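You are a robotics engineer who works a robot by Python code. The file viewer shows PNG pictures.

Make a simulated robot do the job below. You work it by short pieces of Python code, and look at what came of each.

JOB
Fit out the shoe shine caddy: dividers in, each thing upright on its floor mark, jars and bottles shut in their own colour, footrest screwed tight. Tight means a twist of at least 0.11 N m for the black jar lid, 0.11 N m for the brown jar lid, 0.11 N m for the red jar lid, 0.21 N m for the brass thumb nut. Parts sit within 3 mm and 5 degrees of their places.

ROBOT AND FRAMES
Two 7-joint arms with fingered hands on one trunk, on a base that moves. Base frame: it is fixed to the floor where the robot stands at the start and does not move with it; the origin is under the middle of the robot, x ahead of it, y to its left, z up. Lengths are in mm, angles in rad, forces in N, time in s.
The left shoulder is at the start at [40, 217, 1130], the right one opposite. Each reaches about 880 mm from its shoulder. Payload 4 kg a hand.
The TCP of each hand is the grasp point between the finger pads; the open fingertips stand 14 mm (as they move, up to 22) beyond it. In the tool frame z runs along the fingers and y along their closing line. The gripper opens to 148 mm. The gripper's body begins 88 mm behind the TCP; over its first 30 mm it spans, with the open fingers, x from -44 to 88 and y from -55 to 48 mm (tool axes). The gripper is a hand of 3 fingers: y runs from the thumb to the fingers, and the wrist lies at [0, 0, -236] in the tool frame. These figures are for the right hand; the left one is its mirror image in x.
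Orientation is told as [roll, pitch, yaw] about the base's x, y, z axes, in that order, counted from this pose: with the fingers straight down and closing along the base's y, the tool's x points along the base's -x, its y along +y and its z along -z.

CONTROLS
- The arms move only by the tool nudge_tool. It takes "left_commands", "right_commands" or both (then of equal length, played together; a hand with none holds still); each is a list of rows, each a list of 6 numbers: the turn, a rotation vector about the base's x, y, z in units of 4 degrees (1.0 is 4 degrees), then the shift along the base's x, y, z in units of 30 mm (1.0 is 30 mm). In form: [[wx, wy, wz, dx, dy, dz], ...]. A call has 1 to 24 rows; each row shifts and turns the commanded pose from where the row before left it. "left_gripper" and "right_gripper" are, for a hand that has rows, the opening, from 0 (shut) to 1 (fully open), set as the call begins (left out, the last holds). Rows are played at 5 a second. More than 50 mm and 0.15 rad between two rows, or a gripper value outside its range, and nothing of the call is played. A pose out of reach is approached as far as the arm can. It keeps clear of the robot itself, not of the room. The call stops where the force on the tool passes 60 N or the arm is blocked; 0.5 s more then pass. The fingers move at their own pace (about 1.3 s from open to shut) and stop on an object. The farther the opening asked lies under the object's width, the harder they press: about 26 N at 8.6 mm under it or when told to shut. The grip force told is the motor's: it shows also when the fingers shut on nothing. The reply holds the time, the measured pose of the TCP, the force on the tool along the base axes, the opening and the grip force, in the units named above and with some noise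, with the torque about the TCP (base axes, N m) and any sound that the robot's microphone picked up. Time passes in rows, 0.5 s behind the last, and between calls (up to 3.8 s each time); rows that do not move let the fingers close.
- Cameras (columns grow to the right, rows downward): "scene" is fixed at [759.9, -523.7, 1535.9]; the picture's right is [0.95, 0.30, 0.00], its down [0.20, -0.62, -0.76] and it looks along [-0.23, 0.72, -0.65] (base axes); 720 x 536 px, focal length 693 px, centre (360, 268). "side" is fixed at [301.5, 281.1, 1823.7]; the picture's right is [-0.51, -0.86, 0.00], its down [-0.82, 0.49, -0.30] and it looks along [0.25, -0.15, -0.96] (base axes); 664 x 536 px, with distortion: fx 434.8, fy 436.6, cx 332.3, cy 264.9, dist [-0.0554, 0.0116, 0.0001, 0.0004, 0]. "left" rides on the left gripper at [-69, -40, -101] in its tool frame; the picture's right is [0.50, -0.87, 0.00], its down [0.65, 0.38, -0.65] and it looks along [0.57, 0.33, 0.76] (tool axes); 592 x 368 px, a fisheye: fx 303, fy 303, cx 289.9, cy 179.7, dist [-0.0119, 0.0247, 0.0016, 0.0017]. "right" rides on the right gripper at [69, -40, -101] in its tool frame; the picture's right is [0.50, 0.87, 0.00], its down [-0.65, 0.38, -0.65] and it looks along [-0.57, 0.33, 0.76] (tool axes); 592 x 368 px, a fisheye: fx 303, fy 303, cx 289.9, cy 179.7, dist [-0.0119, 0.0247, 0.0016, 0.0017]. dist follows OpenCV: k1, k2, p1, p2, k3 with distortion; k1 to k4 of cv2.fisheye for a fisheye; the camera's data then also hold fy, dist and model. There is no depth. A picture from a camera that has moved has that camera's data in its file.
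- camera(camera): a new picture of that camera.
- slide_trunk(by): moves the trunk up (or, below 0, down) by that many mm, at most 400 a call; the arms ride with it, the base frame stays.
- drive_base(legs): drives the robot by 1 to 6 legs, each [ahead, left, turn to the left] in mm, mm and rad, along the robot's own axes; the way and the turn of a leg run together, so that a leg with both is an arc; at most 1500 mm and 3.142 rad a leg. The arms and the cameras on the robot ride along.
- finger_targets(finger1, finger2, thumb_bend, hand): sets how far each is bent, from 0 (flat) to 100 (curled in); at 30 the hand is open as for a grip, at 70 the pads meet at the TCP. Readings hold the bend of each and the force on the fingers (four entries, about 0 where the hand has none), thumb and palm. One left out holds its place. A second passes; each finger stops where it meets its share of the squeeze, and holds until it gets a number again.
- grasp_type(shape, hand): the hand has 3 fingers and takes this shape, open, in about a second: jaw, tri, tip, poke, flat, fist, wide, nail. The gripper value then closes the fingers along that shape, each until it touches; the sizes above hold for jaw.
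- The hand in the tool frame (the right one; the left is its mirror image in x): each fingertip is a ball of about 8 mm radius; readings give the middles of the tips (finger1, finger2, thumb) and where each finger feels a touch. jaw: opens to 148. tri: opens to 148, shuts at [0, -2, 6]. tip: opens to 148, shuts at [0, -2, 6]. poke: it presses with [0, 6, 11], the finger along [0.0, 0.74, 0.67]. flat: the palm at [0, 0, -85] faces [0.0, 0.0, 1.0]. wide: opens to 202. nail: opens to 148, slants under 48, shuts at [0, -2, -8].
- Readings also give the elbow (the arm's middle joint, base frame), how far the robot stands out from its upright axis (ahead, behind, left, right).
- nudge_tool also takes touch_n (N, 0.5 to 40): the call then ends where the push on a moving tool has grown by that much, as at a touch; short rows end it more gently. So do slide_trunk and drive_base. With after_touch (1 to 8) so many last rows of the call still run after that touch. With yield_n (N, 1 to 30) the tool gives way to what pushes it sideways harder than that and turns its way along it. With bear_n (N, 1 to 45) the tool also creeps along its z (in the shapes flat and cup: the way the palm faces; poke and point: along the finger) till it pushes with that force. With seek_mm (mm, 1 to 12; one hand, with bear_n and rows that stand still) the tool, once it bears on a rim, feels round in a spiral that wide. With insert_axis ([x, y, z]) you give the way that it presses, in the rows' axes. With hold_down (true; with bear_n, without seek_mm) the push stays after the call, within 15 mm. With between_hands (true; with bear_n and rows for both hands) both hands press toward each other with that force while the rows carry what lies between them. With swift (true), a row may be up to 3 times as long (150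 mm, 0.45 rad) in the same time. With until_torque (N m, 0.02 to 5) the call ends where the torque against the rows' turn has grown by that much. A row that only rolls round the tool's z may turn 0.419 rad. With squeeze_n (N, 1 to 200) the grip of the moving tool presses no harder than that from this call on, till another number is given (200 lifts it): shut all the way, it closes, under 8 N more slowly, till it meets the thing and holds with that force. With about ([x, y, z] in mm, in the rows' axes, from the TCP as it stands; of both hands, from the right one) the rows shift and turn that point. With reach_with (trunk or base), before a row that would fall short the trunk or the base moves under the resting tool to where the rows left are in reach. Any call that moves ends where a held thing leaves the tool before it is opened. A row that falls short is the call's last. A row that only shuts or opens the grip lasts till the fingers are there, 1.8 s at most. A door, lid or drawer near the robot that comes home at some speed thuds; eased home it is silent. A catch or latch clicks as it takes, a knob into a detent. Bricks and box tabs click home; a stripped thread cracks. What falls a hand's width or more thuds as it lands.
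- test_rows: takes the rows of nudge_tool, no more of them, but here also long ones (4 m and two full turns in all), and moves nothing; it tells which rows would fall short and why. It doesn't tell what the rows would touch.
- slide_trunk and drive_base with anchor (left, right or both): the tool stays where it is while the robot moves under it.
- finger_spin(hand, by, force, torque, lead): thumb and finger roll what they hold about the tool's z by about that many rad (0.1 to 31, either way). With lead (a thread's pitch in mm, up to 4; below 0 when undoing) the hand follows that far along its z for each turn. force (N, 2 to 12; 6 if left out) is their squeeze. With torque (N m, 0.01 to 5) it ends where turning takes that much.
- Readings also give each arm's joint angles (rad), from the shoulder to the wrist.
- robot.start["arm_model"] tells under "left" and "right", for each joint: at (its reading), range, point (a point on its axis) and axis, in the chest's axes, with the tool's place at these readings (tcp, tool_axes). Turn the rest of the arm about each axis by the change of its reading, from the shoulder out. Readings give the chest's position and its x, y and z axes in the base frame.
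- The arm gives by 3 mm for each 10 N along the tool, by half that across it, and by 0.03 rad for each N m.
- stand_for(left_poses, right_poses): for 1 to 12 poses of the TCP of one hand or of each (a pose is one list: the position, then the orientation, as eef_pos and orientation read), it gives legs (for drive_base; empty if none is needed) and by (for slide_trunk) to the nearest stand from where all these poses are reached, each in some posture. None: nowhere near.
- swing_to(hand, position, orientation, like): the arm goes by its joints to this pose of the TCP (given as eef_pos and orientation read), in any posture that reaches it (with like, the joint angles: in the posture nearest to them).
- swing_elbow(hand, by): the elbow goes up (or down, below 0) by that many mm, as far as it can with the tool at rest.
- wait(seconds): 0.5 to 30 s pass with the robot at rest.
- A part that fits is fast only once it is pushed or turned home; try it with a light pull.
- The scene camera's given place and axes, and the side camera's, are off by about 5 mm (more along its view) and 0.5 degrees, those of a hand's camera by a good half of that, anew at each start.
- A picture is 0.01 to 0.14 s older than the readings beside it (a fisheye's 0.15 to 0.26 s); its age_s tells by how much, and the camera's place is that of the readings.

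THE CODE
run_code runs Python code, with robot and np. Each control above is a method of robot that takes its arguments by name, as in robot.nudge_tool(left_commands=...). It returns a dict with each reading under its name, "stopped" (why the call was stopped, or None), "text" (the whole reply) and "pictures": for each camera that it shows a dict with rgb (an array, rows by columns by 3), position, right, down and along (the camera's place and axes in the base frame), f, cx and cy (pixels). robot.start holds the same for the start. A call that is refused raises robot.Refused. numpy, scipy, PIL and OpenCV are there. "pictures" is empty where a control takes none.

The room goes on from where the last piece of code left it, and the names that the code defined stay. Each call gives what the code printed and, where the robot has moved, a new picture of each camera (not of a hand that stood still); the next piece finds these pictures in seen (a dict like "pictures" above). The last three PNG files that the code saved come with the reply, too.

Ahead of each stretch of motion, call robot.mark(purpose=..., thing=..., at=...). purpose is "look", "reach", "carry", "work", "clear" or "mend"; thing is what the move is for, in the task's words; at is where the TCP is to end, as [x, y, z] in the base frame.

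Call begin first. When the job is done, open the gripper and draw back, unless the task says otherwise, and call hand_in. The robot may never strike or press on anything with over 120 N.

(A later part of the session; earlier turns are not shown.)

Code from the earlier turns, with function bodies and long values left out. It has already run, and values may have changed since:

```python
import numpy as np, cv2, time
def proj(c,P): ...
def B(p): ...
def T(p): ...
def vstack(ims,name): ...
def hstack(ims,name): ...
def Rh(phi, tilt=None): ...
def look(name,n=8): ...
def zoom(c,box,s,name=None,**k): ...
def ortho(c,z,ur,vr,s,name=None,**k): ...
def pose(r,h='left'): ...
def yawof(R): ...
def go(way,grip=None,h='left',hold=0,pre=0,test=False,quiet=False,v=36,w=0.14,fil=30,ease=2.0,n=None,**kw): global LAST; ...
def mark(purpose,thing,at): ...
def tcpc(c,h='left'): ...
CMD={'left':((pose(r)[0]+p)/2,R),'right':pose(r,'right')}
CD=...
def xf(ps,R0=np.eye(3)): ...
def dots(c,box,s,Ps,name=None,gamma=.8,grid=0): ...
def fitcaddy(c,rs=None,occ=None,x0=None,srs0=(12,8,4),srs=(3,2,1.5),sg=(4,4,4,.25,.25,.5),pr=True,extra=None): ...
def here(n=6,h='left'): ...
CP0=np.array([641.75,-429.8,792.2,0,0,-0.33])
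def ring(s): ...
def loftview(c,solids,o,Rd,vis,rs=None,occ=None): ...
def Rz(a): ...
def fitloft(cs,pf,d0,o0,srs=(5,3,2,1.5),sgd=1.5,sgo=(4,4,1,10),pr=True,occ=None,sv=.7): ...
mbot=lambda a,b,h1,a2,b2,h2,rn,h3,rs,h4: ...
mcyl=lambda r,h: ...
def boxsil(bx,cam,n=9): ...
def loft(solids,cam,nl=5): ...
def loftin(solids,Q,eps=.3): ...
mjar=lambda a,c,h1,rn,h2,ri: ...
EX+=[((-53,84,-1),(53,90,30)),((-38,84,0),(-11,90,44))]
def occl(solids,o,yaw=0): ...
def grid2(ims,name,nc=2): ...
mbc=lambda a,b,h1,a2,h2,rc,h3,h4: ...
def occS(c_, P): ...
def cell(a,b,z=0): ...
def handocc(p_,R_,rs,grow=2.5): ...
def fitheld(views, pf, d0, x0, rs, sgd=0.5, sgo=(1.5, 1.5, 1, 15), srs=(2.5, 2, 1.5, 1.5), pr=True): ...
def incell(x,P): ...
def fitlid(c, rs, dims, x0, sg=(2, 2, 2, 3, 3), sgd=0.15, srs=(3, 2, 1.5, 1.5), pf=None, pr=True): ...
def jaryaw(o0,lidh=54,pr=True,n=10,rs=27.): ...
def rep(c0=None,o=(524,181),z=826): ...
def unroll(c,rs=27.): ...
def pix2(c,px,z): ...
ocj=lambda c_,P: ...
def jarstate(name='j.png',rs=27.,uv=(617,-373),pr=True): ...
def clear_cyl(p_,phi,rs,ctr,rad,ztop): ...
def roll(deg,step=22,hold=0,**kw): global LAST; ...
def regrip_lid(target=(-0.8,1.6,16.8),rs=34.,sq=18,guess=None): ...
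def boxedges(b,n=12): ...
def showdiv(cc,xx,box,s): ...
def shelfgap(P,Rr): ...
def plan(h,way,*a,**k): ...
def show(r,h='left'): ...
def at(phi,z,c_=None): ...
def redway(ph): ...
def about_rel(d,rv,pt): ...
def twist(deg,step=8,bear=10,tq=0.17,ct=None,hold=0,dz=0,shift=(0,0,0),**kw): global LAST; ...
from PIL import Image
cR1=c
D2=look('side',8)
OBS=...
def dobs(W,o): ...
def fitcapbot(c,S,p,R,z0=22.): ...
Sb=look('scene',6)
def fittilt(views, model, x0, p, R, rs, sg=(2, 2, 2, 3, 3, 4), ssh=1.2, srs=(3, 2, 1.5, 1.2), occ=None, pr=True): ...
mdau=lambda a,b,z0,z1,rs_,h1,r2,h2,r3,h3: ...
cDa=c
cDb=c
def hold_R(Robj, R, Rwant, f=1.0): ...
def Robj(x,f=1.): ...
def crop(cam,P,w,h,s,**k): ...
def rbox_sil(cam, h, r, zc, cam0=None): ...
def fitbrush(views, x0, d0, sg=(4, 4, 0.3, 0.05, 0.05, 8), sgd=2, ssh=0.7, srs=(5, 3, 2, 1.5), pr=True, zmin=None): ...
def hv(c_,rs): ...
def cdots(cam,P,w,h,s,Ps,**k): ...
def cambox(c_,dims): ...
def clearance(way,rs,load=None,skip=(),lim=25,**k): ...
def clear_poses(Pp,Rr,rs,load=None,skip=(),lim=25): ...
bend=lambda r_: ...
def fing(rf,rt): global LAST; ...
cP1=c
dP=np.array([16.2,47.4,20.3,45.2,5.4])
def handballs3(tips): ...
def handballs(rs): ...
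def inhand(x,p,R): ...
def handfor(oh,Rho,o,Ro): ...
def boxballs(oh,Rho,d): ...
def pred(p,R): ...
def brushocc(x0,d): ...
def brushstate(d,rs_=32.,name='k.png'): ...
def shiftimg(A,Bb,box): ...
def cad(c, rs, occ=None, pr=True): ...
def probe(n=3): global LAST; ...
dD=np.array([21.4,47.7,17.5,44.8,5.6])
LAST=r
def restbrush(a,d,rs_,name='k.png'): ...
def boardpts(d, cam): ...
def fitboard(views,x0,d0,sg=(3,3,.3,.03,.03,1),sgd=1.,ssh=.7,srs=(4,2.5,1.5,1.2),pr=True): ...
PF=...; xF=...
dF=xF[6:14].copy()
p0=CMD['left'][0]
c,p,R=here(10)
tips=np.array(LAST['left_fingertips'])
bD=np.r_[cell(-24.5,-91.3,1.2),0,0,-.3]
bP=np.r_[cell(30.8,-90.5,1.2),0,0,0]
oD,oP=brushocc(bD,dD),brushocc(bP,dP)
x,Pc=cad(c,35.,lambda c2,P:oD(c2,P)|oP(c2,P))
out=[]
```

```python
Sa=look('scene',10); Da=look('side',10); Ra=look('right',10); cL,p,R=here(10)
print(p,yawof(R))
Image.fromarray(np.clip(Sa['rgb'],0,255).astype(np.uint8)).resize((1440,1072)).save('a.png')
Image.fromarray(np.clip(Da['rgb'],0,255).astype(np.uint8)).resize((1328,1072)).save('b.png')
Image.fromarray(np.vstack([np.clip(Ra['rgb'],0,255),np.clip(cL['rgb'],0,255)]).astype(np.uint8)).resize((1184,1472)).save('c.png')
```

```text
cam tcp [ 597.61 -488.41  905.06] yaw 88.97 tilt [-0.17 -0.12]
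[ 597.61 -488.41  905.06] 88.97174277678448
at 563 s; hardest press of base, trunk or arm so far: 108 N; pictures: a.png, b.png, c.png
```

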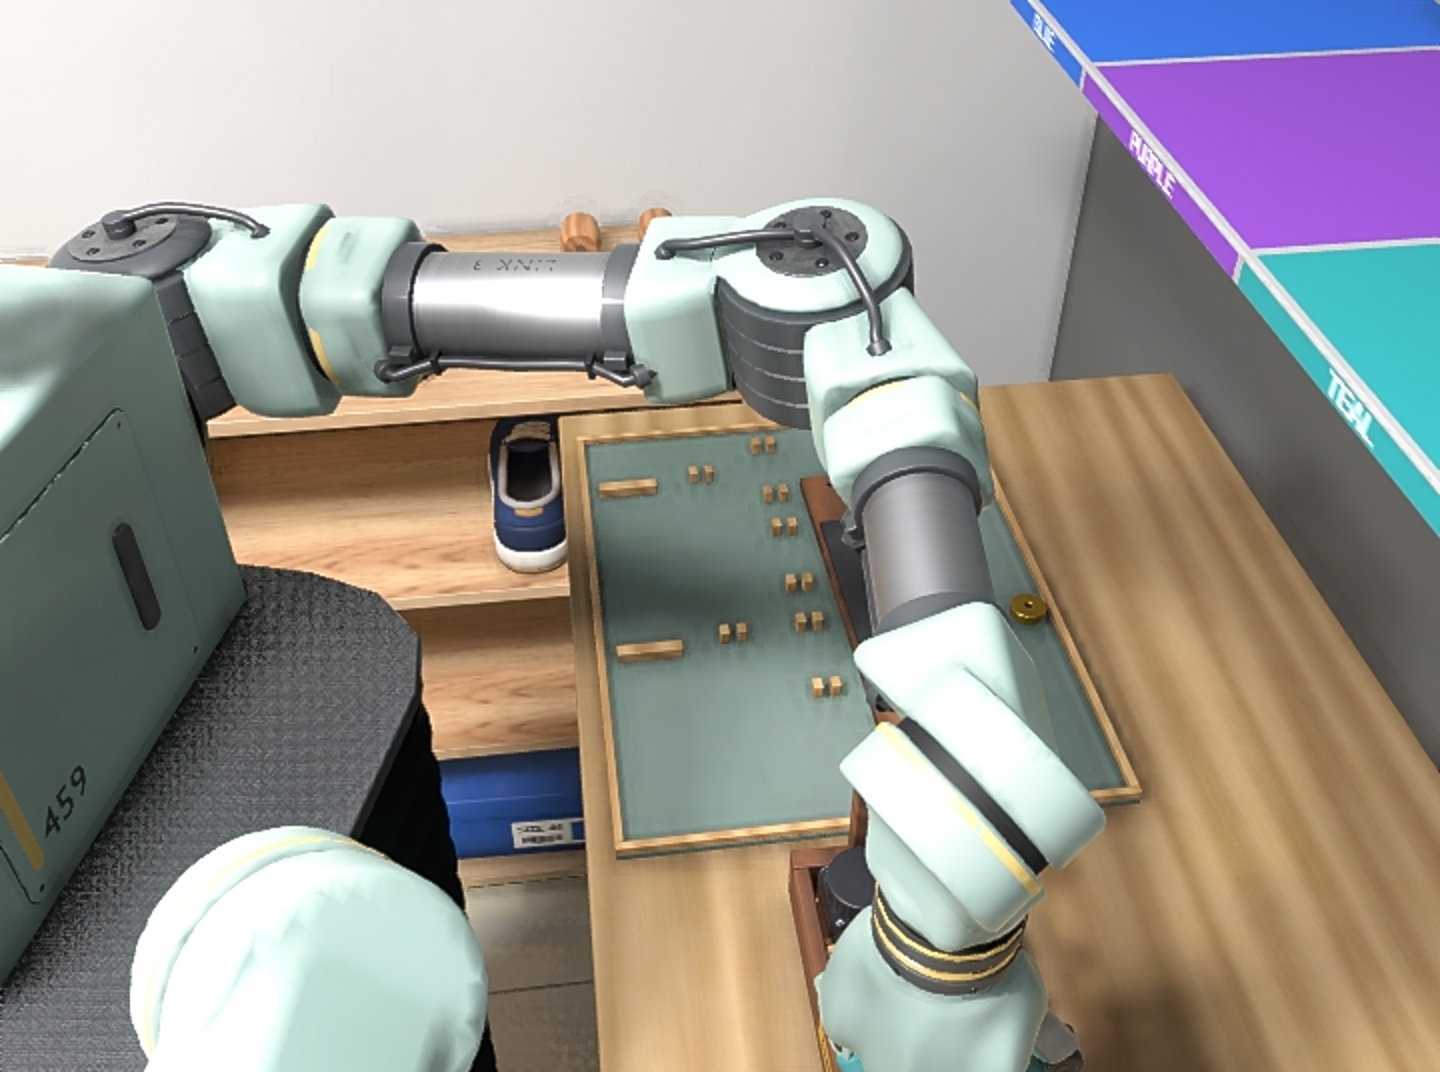

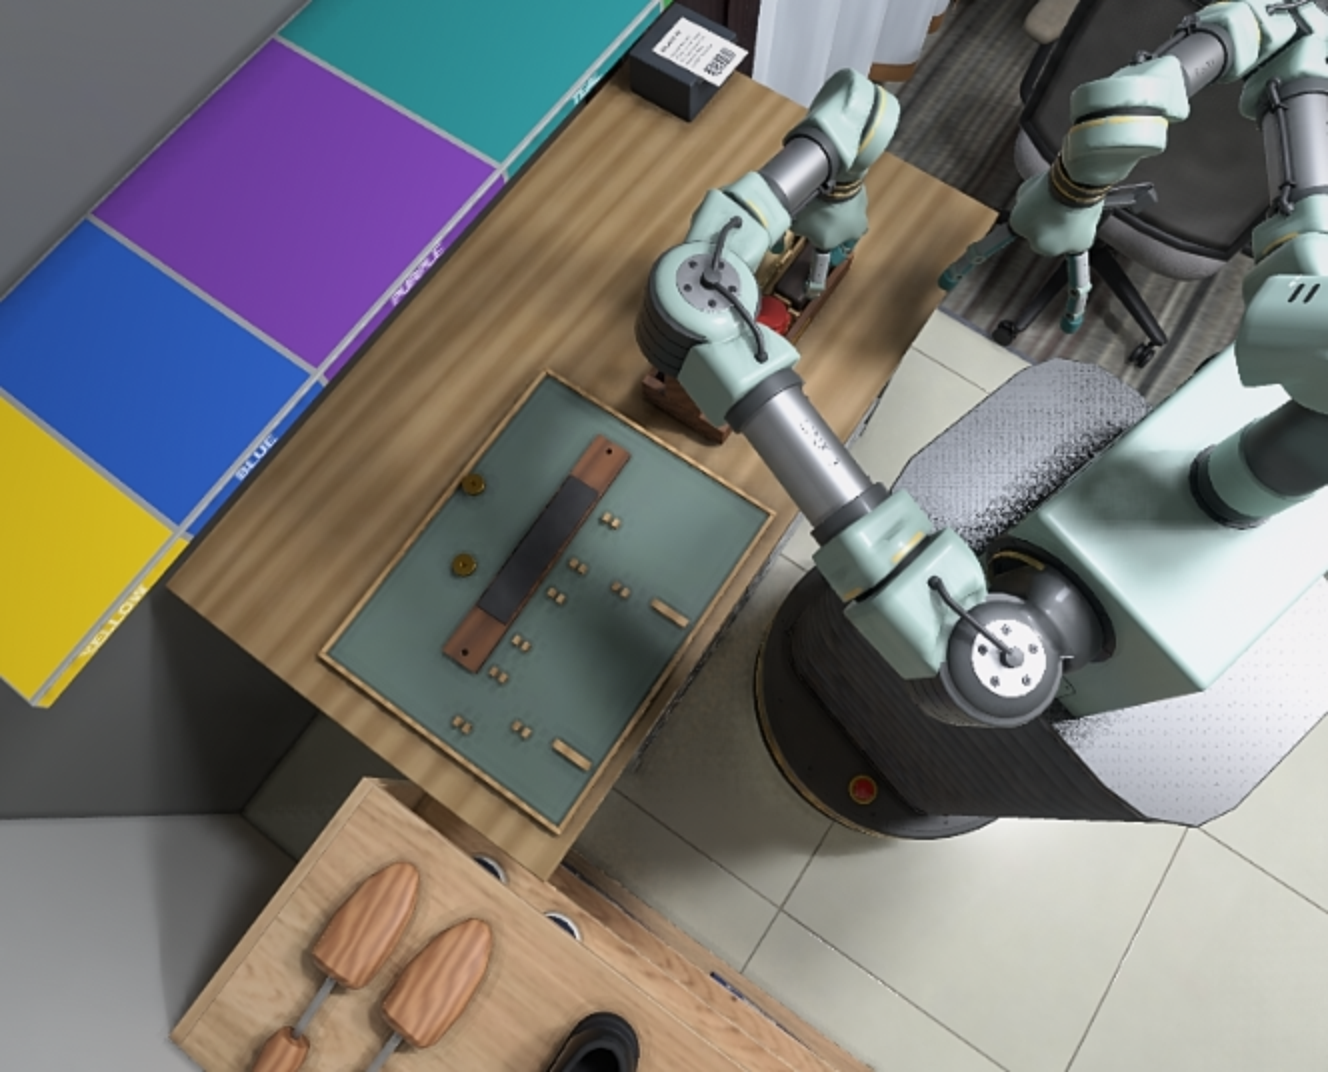

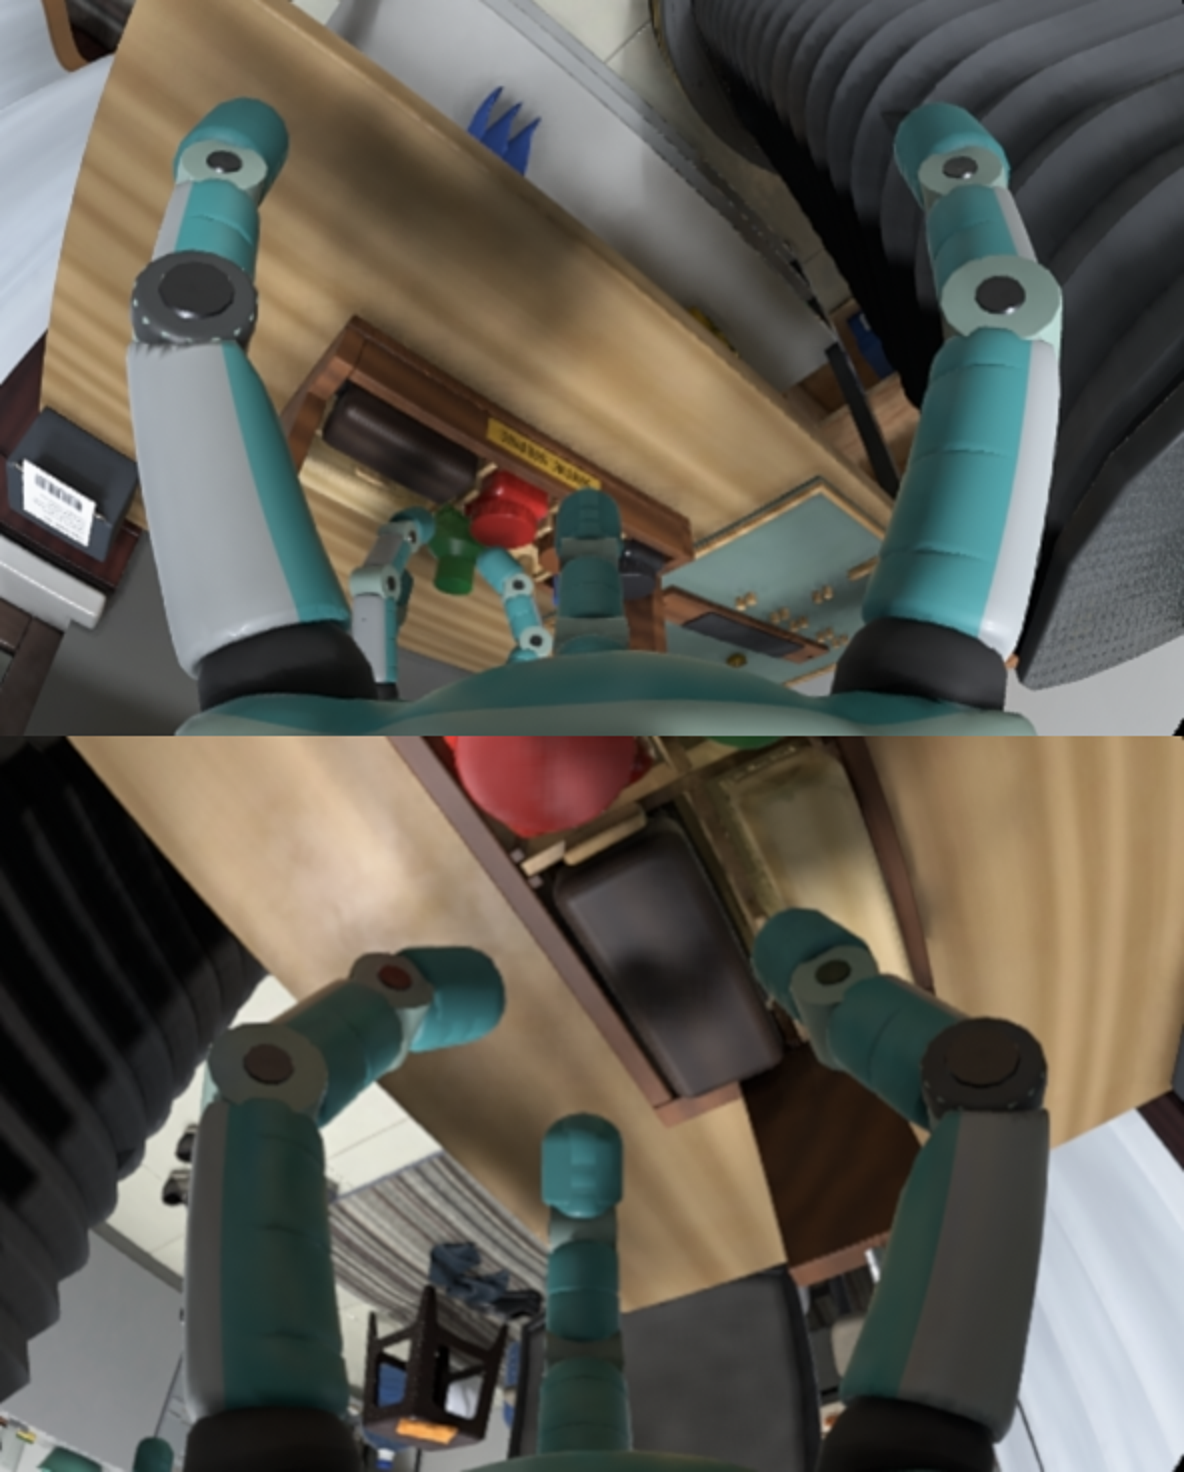

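```python
print(dD,dP,CD,EX)
Ra=look('right',30)
zoom(Ra,(130,140,360,330),5,gamma=.55).save('a.png')
```

```text
[21.4 47.7 17.5 44.8  5.6] [16.2 47.4 20.3 45.2  5.4] {'Lh': 145.84248560122063, 'Wh': 52.824229509329236, 't': 9.047118131491342, 'te': 13.529754477085753, 'H': 29.373226577438114, 'pw': 25.46163327853544, 'Hp': 119.1770152585882, 'af': -24.46689760736354, 'ab': 30.640331128368054, 'b0': 117.74833433409752, 'pit': 61.0, 'rm': 23.933389394696345, 'rb': 18.00556963635113, 'bd': -141.3, 'g': 5.995645927140135, 'gw': 3.1257090691112075, 'Hr': 29.30029247600526, 'rw': 3.897914774055761, 'rd': 4.083266335012141, 'gb': 87.11704554748805} [((2.5, -146, -1), (9.5, 146, 30)), ((2.5, -106, 0), (9.5, -78, 44)), ((-53, -38, -1), (53, -32, 30)), ((-38, -38, 0), (-11, -32, 44)), ((-53, 23, -1), (53, 29, 30)), ((-38, 23, 0), (-11, 29, 44)), ((-53, 84, -1), (53, 90, 30)), ((-38, 84, 0), (-11, 90, 44))]
at 563 s; hardest press of base, trunk or arm so far: 108 N; pictures: a.png
```

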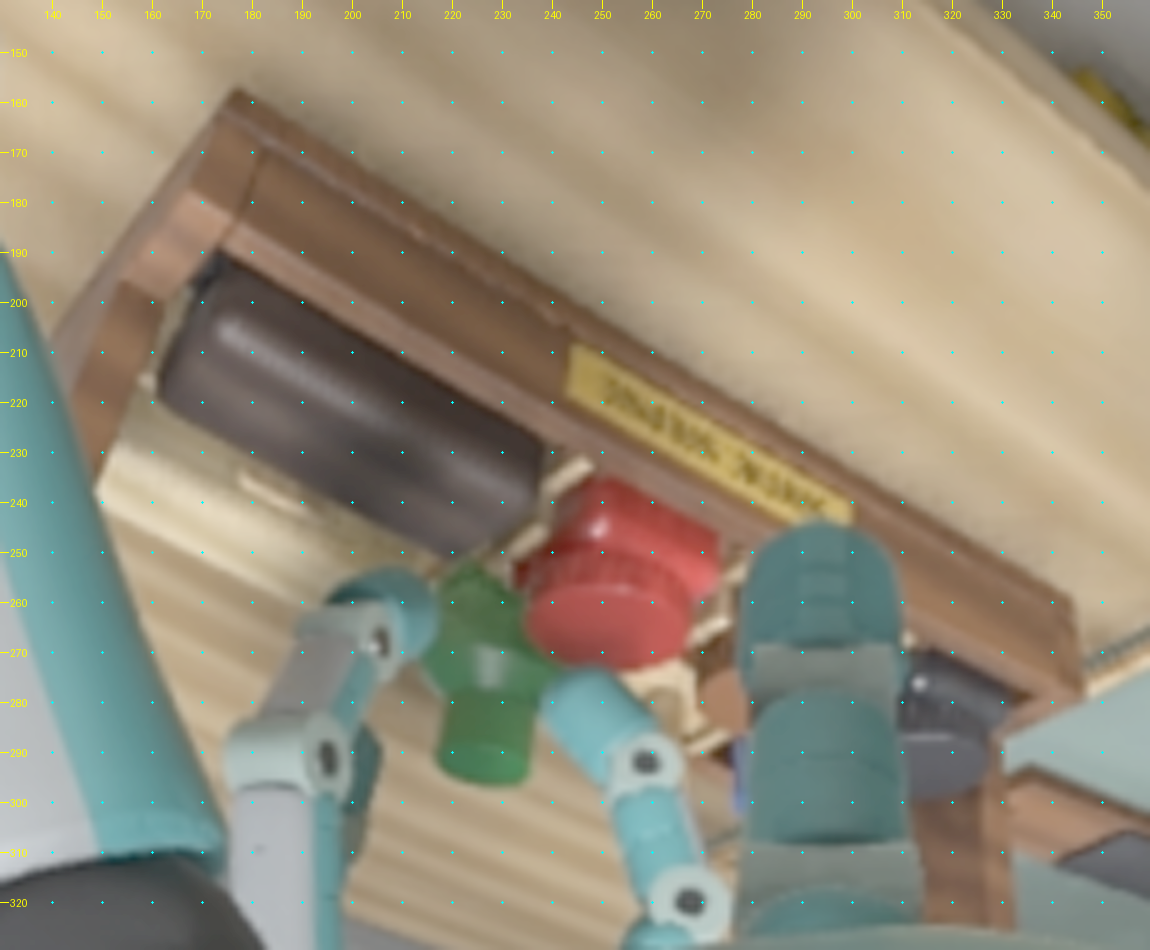

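```python
pr_,Rr_=tcpc(Ra,'right'); print(pr_,T(Ra['position']))
def pixocc(polys):
    from matplotlib.path import Path
    return None
def polyocc(polys):
    def occ(c_,P):
        uv=proj(c_,B(P)); o=np.zeros(len(P),bool)
        for pl in polys:
            ct=np.array(pl,np.float32).reshape(-1,1,2)
            o|=np.array([cv2.pointPolygonTest(ct,(float(u),float(v)),False)>=0 for u,v in uv])
        return o
    return occ
fingR=[[(100,150),(135,180),(180,310),(180,368),(100,368)],[(274,368),(274,255),(284,240),(304,240),(314,255),(316,368)],[(170,330),(185,255),(215,248),(220,270),(205,330)],[(235,268),(255,268),(280,330),(255,330)],[(0,320),(592,320),(592,368),(0,368)]]
occP=polyocc(fingR)
xD0=np.r_[cell(-24.7,-90,1.2),0,0,-.3]; xP0=np.r_[cell(31,-90,1.2),0,0,-.3]
oD_=brushocc(xD0,dD); oP_=brushocc(xP0,dP)
jocc=[occl([{'box':(22,22,0,58,2)}],cell(-24.5,b_),0) for b_ in (-4.25,56.75,117.75)]+[occl([{'box':(18,18,0,80,2)}],cell(30.6,b_),0) for b_ in (-4.25,56.75,117.75)]
allocc=lambda c_,P: occP(c_,P)|oD_(c_,P)|oP_(c_,P)|np.any([o_(c_,P) for o_ in jocc],0)
x,Pc=fitcaddy(Ra,None,allocc,extra=EX,srs0=(5,3),sg=(3,3,3,.3,.3,.4))
x0=xD0.copy(); x0[:3]+=x[:3]-np.array(CP0[:3])
x3,PP=fitbrush([(Ra,occP)],x0,dD,sgd=.4,ssh=[.05],sg=(1.5,3,.5,.5,.5,1.5),srs=(4,2.5,1.5),zmin=30)
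print('dark in caddy',incell(x,x3),x3[3:6]-x[3:6])
dots(Ra,(130,140,360,330),5,[PP[0],Pc],gamma=.55).save('a.png')
```

```text
[ 385.16 -575.35  963.4 ] [ 327.48 -627.78 1066.29]
edges [111] median px 0.30
caddy [ 640.87 -428.57  792.87   -0.21   -0.06   -0.78] sd [0.76 0.49 0.69 0.18 0.28 0.2 ]
edges [53] median px 0.09
at [ 614.37 -513.42  794.1 ] tilt [ 0.2  -0.09] yaw 0.02 dims [21.23 48.19 17.5  44.82  5.54] sd [0.8  0.55 0.46 0.45 0.49 0.67 0.35 0.34 0.4  0.38 0.39] shifts [-0.  0.  0.]
dark in caddy [-25.34 -85.2    0.95] [ 0.41 -0.03  0.8 ]
at 563 s; hardest press of base, trunk or arm so far: 108 N; pictures: a.png
```

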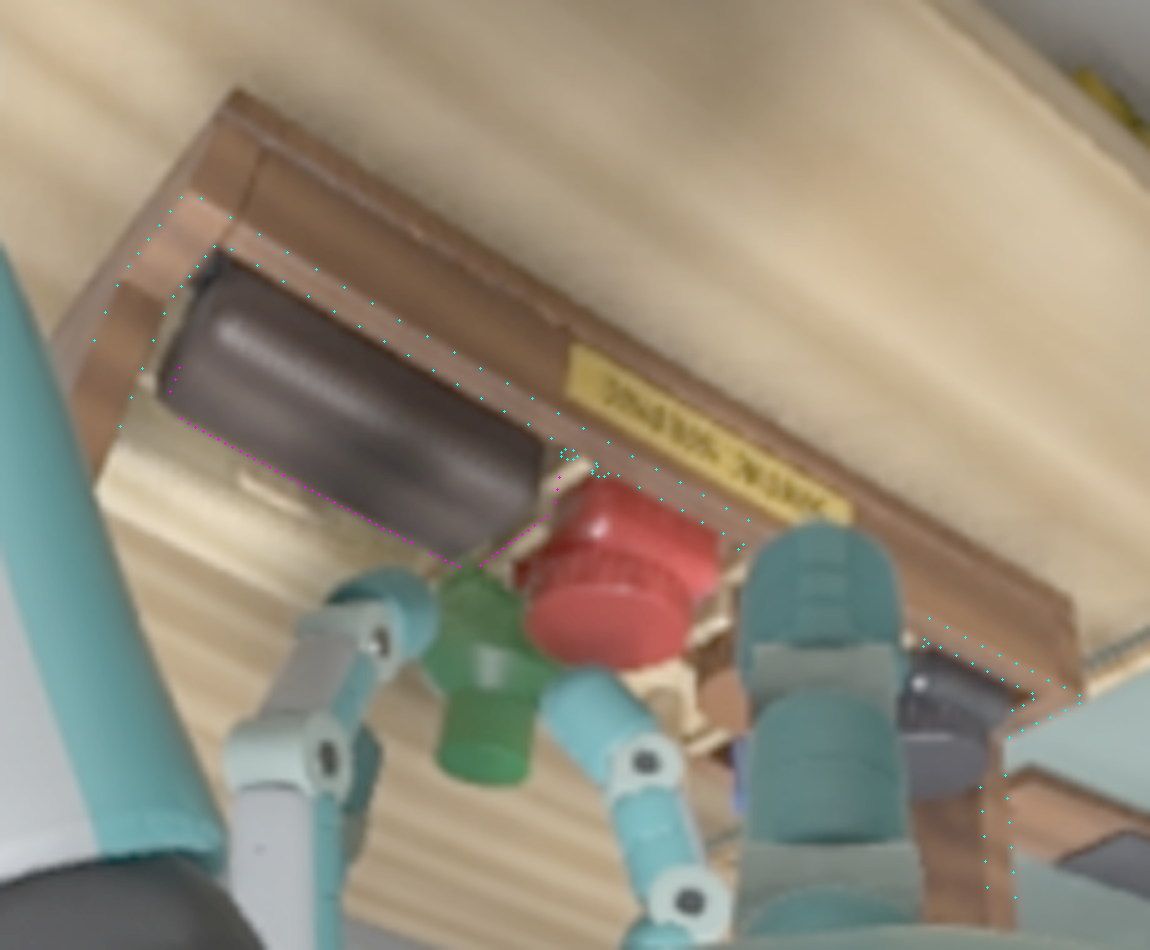

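```python
o_,Rd_c=xf(x); ims=[]
for b_ in (-93,-91.35,-89):
    x0=np.r_[o_+Rd_c@np.array([-24.7,b_,1.0]),0,0,x[5]]
    x3,PP=fitbrush([(Ra,occP)],x0,dD,sgd=.7,ssh=[.05],sg=(1.5,3,.5,.3,.3,1.5),srs=(1.8,1.5,1.2),zmin=30)
    print('dark in caddy',incell(x,x3),x3[3:6]-x[3:6])
    ims.append(dots(Ra,(150,180,255,265),6,[PP[0],Pc],gamma=.55))
hstack(ims[:2],'a.png'); ims[2].save('b.png')
```

```text
edges [53] median px 0.09
at [ 613.84 -518.69  794.12] tilt [-0.05 -0.02] yaw -0.46 dims [21.76 48.04 17.5  44.68  5.46] sd [0.93 0.46 0.47 0.29 0.3  0.52 0.5  0.34 0.7  0.62 0.66] shifts [-0.  0. -0.]
dark in caddy [-25.79 -90.49   0.95] [0.15 0.04 0.32]
edges [54] median px 0.09
at [ 613.99 -518.63  794.11] tilt [-0.04 -0.02] yaw -0.45 dims [21.66 48.08 17.5  44.67  5.49] sd [0.94 0.47 0.47 0.29 0.3  0.52 0.51 0.35 0.7  0.62 0.66] shifts [-0.  0. -0.]
dark in caddy [-25.64 -90.42   0.94] [0.16 0.04 0.33]
edges [53] median px 0.08
at [ 614.15 -518.39  794.1 ] tilt [-0.04  0.  ] yaw -0.5 dims [21.52 48.26 17.5  44.68  5.5 ] sd [0.95 0.49 0.47 0.29 0.3  0.52 0.55 0.36 0.7  0.62 0.66] shifts [-0. -0. -0.]
dark in caddy [-25.48 -90.18   0.93] [0.17 0.06 0.28]
at 563 s; hardest press of base, trunk or arm so far: 108 N; pictures: a.png, b.png
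```

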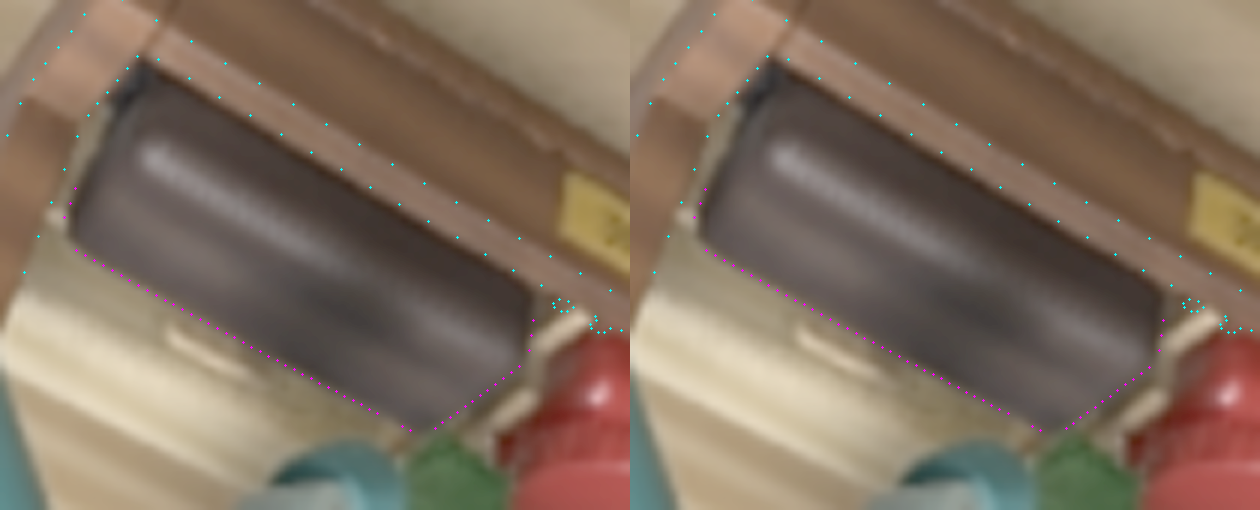

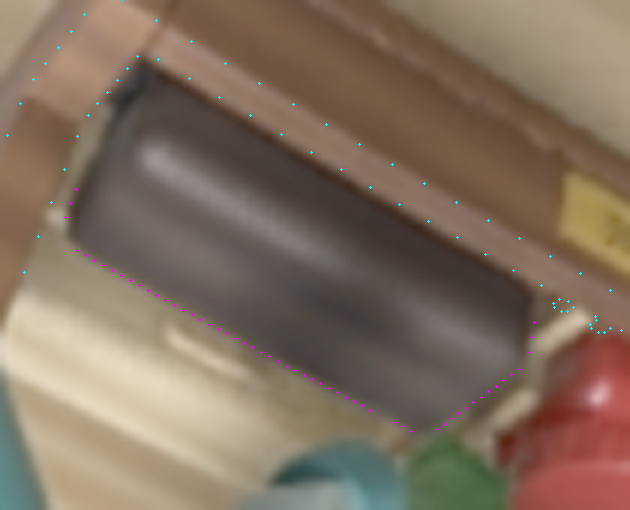

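```python
print(OBS)
CMD['left']=((p+pose(LAST)[0])/2,R)
RF=Rh(91.2)
way=[(np.array([604,-465,968.]),RF),(np.array([650,-230,968.]),RF),(np.array([676,-14,880.]),RF),(np.array([676,-14,830.]),RF)]
clearance(way,[50,50,50],lim=40,fil=45)
go(way,test=True,fil=45);
print(LAST['left_joint angles'])
```

```text
{'postL': ('b', array([ 642.63, -277.4 ]), (25.5, 6.6), -0.33, 911), 'postR': ('b', array([ 640.87, -582.2 ]), (25.5, 6.6), -0.33, 911), 'studL': ('c', (642, -277.5), 3.5, 936), 'studR': ('c', (640, -582), 3.5, 936), 'green': ('c', array([ 672.32, -434.28]), 13.7, 871.5), 'greenb': ('b', array([ 672.32, -434.28]), (19, 24), 0, 850), 'black': ('c', array([ 617.93, -311.96]), 22.5, 850), 'brown': ('c', array([ 617.58, -372.96]), 22.5, 850), 'red': ('c', array([ 617.23, -433.96]), 22.5, 850), 'blue': ('c', array([ 673.03, -312.48]), 13.7, 871.5), 'blueb': ('b', array([ 673.03, -312.48]), (19, 24), 0, 846), 'dauber': ('c', array([ 672.68, -373.28]), 10.5, 867), 'tabL': ('b', array([ 647.22, -521.53]), (2, 13), -0.33, 837.2), 'tabX': ('b', array([ 617.05, -464.56]), (12.5, 2), -0.33, 837.2), 'divL': ('b', array([ 647.75, -429.83]), (2, 146), -0.33, 821.6), 'wallF': ('b', array([ 699.25, -430.13]), (4.7, 155), -0.33, 821.6), 'wallN': ('b', array([ 584.25, -429.47]), (4.7, 155), -0.33, 821.6), 'paleC': ('b', array([ 672.03, -520.48]), (16.2, 47.5), 0, 838.3)}
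shelf 140 {'postL': (33.2, [651.0, -218.0, 961.0]), 'studL': (14.4, [650.0, -223.0, 962.0])}
18 rows every row is in reach
left fingertips at the last pose, as now bent (base frame): [[595.0, 289.0, 824.0], [616.0, 246.0, 824.0], [662.0, 295.0, 823.0]]
[1.705, 0.072, -1.733, 1.452, -1.944, 1.719, 1.119]
at 563 s; hardest press of base, trunk or arm so far: 108 N; pictures: scene, side
```

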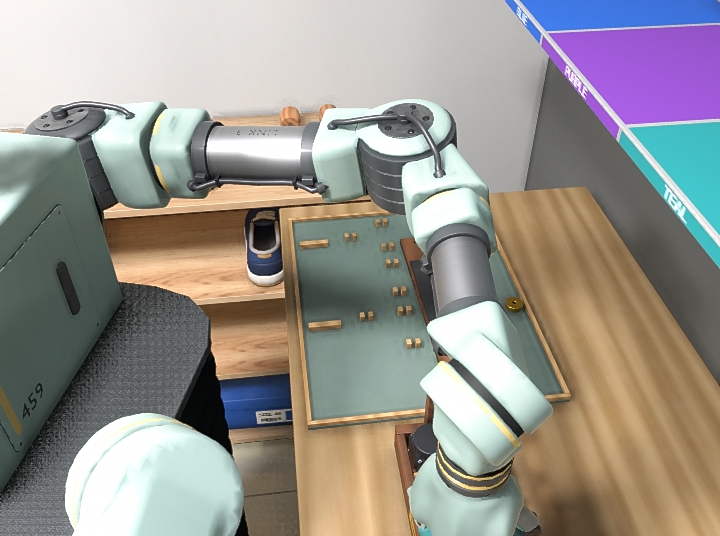

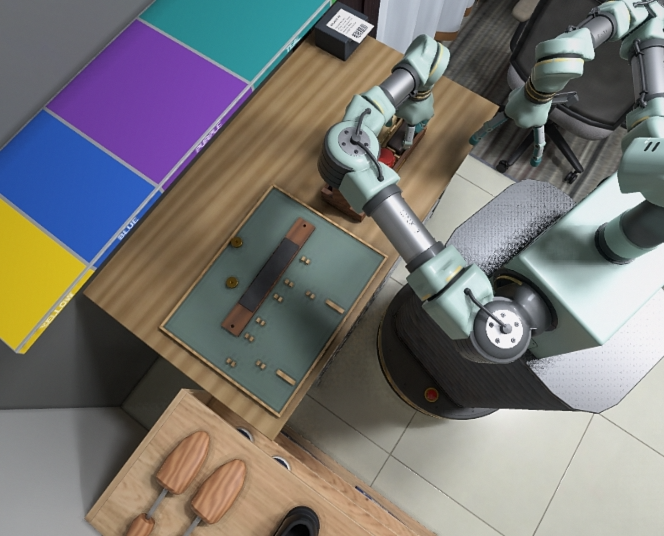

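```python
way=[(np.array([604,-465,968.]),RF),(np.array([652,-200,970.]),RF),(np.array([676,-14,880.]),RF),(np.array([676,-14,826.]),RF)]
mark('reach','footrest',[676,-14,799])
go(way,grip=(2*50-16)/148,fil=45,hold=4,squeeze_n=18)
cF1,p,R=here(10); tipsF=np.array(LAST['left_fingertips'])
x1,PF1=fitboard([hv(cF1,tipsF)],xF[:6],dF,sg=(3,3,1,.1,.1,1),sgd=.1,ssh=.05)
print('board in hand',R.T@(x1[:3]-p))
Ra=look('right',30)
dots(cF1,(0,0,592,368),2,[PF1[0]],gamma=.6).save('a.png'); zoom(Ra,(130,140,360,330),5,gamma=.55).save('b.png')
```

```text
t 568.9 uvz [674.16 -14.91 827.  ] yaw 91.60 tilt [ 0.17 -0.05] F [ 0.4   0.15 -0.1 ] M [-0.    0.02  0.  ] open 83.2 grip 0.1 STOP: None
   ff [0.1, 0.0, 0.0, 0.0, 0.0, 0.0] tips [[-43.4, 25.1, 6.4], [42.7, 25.2, 6.1], [-0.5, -50.2, 5.7]] q [1.744, 1.229, -2.011, 1.855, -2.042, 1.525, 0.501] elbow [ 484.  180. 1143.]
    ["left joints allow a turn about the tool's z of: [3.491, -2.618]"]
cam tcp [674.69 -14.76 826.32] yaw 91.70 tilt [ 0.2  -0.13]
edges [167] median px 0.25
at [689.43 -27.41 783.62] tilt [-0.14 -0.14] yaw 1.45 dims [ 24.82 165.39   9.29 152.37   3.47  21.01  99.06   5.28] sd [0.1  0.65 0.4  0.08 0.1  0.04 0.07 0.1  0.1  0.1  0.09 0.07 0.1  0.09] shifts [ 0. -0.  0.]
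board in hand [ 12.98 -14.21  42.79]
at 569 s; hardest press of base, trunk or arm so far: 108 N; pictures: scene, left, side, a.png, b.png
```

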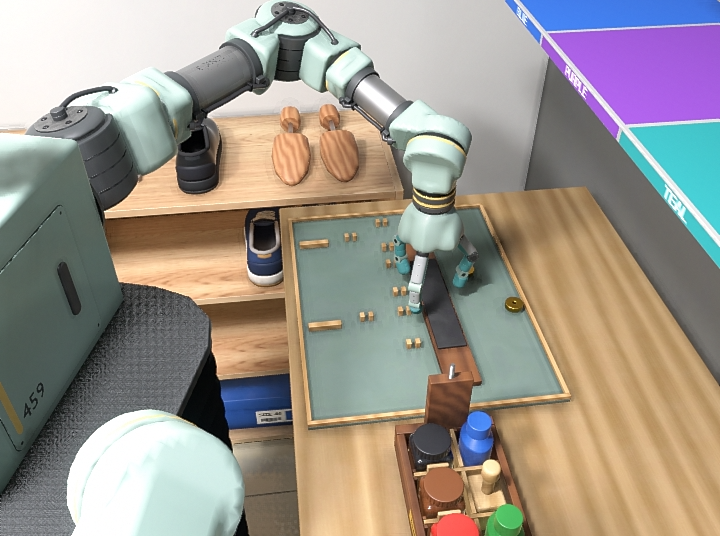

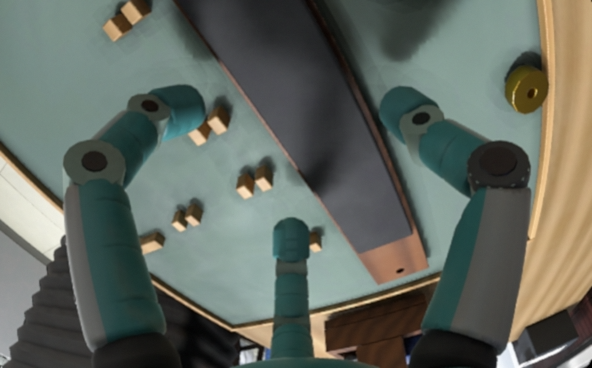

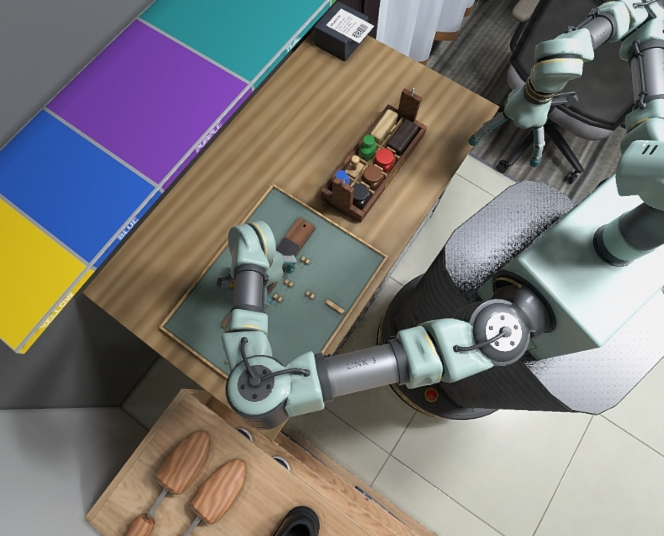

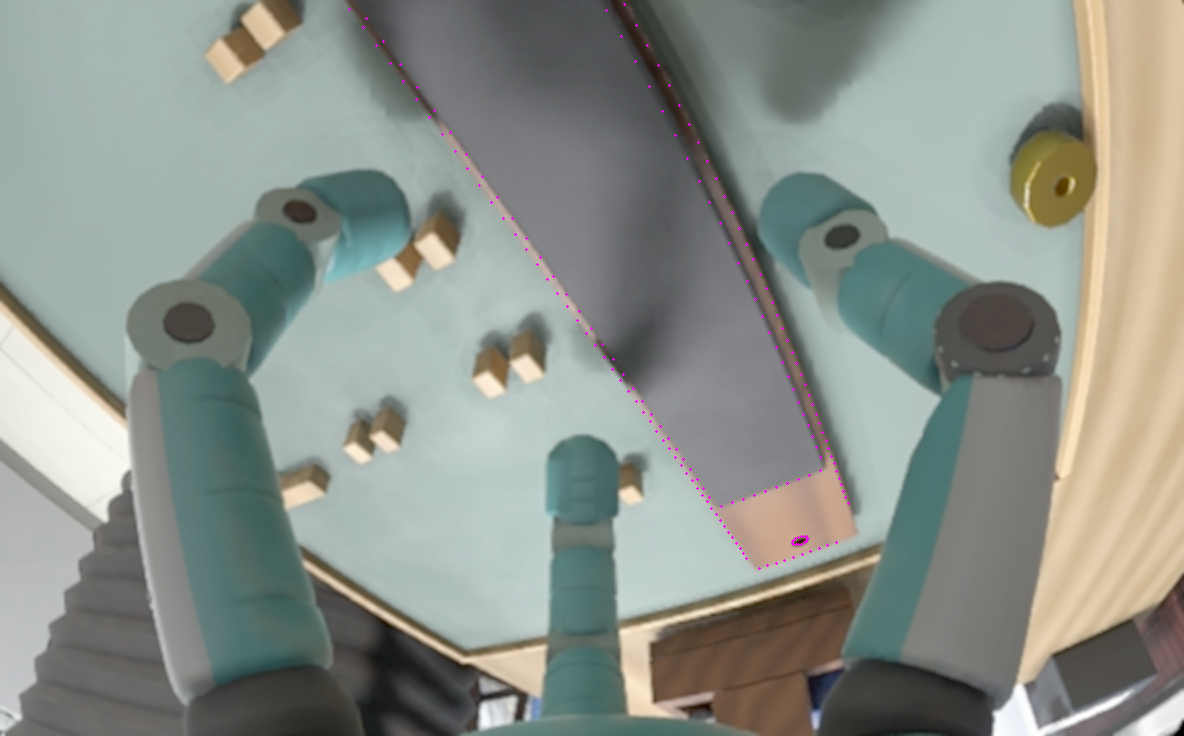

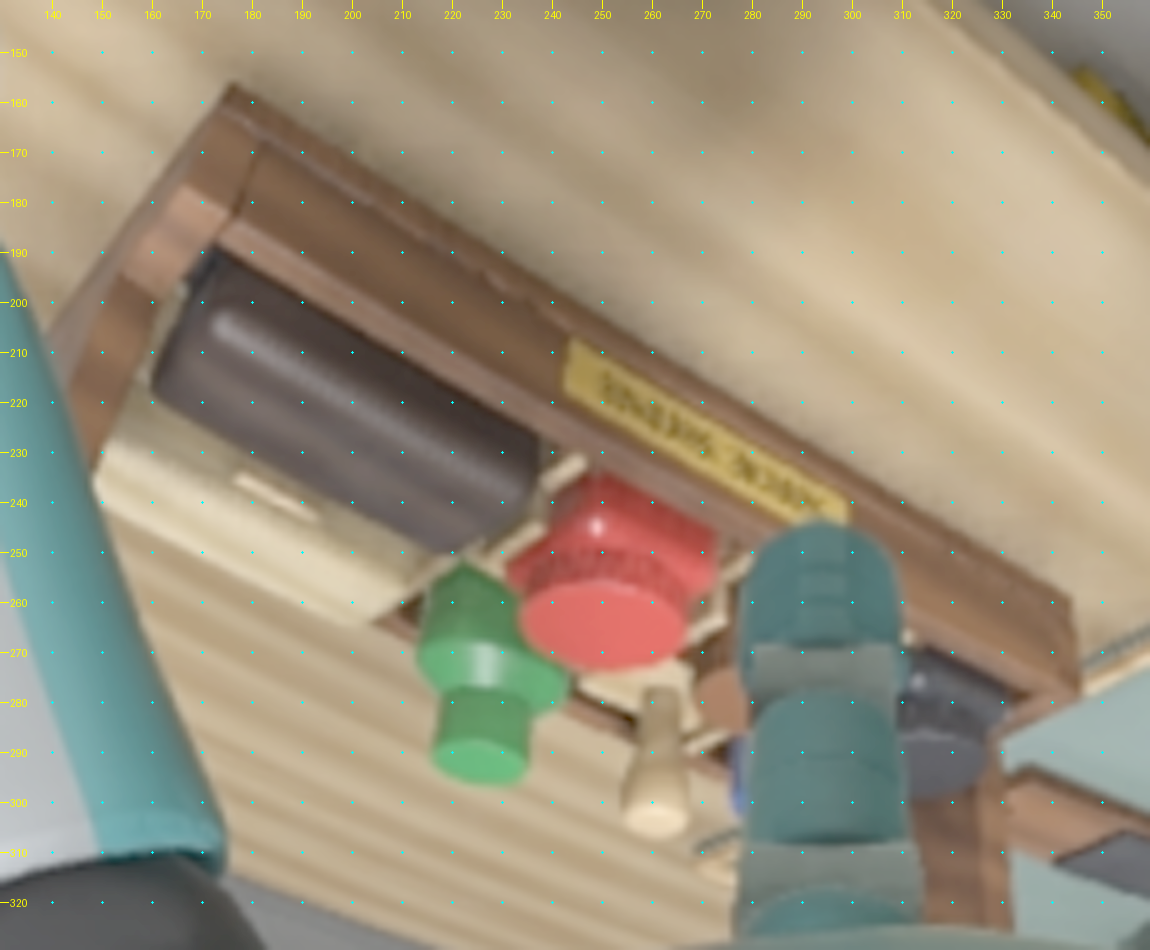

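```python
occP=polyocc([fingR[0],fingR[1],fingR[4]])
allocc=lambda c_,P: occP(c_,P)|oD_(c_,P)|oP_(c_,P)|np.any([o_(c_,P) for o_ in jocc],0)
x,Pc=fitcaddy(Ra,None,allocc,extra=EX,srs0=(5,3),sg=(3,3,3,.3,.3,.4))
o_,Rd_c=xf(x)
x0=np.r_[o_+Rd_c@np.array([-24.7,-91,1.0]),0,0,x[5]]
x3,PPd=fitbrush([(Ra,occP)],x0,dD,sgd=.3,ssh=[.05],sg=(1.5,3,.3,.3,.3,1.5),srs=(1.8,1.5,1.2),zmin=30,pr=False); print('dark',incell(x,x3),x3[3:6]-x[3:6])
for a_,b_ in ((30,-92),(31,-90.5),(33,-89)):
    x0=np.r_[o_+Rd_c@np.array([a_,b_,1.0]),0,0,x[5]]
    x3,PP=fitbrush([(Ra,lambda c_,P:occP(c_,P)|oD_(c_,P))],x0,dP,sgd=.3,ssh=[.05],sg=(2.5,3,.3,.3,.3,1.5),srs=(1.8,1.5,1.2),zmin=30,pr=False); print('pale',incell(x,x3),x3[3:6]-x[3:6])
dots(Ra,(135,180,255,285),7,[PP[0],Pc,PPd[0]],gamma=.8).save('a.png')
Da=look('side',40); Sa=look('scene',30)
xs_,Pcs=fitcaddy(Da,None,lambda c_,P: oD_(c_,P)|oP_(c_,P)|np.any([o_(c_,P) for o_ in jocc],0),extra=EX,srs0=(2,),srs=(1.5,1.2),sg=(3,3,1,.1,.1,.3))
o_,Rd_c=xf(xs_); PPs=[]
for nm_,a_,d_ in (('dark',-24.7,dD),('pale',31,dP)):
    x0=np.r_[o_+Rd_c@np.array([a_,-90.5,1.0]),0,0,xs_[5]]
    x3,PP=fitbrush([(Da,None)],x0,d_,sgd=.3,ssh=[.05],sg=(2.5,3,.3,.3,.3,1.5),srs=(1.3,1.0),zmin=30,pr=False); print('side',nm_,incell(xs_,x3),x3[3:6]-xs_[3:6]); PPs.append(PP[0])
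hstack([dots(Da,(350,85,435,170),8,[np.vstack(PPs),Pcs],gamma=.6),ortho(Da,836,(560,720),(-610,-430),4,gamma=.6)],'b.png')
zoom(Sa,(385,350,545,536),5,gamma=.7).save('c.png')
```

```text
edges [119] median px 0.30
caddy [ 641.51 -427.71  793.34   -0.21   -0.11   -0.81] sd [0.77 0.48 0.64 0.19 0.21 0.2 ]
dark [-25.55 -90.6    1.01] [ 0.14  0.1  -0.05]
pale [ 32.43 -89.65   1.07] [0.06 0.18 0.84]
pale [ 32.58 -89.6    1.04] [0.06 0.18 0.85]
pale [ 32.82 -89.5    0.98] [0.07 0.17 0.86]
edges [276] median px 0.19
caddy [ 642.   -429.85  792.24    0.06   -0.03   -0.3 ] sd [0.22 0.47 0.75 0.08 0.09 0.06]
side dark [-24.2  -90.15   1.01] [-0.1   0.06  0.17]
side pale [ 31.95 -90.53   1.  ] [-0.03  0.05  1.8 ]
at 569 s; hardest press of base, trunk or arm so far: 108 N; pictures: a.png, b.png, c.png
```

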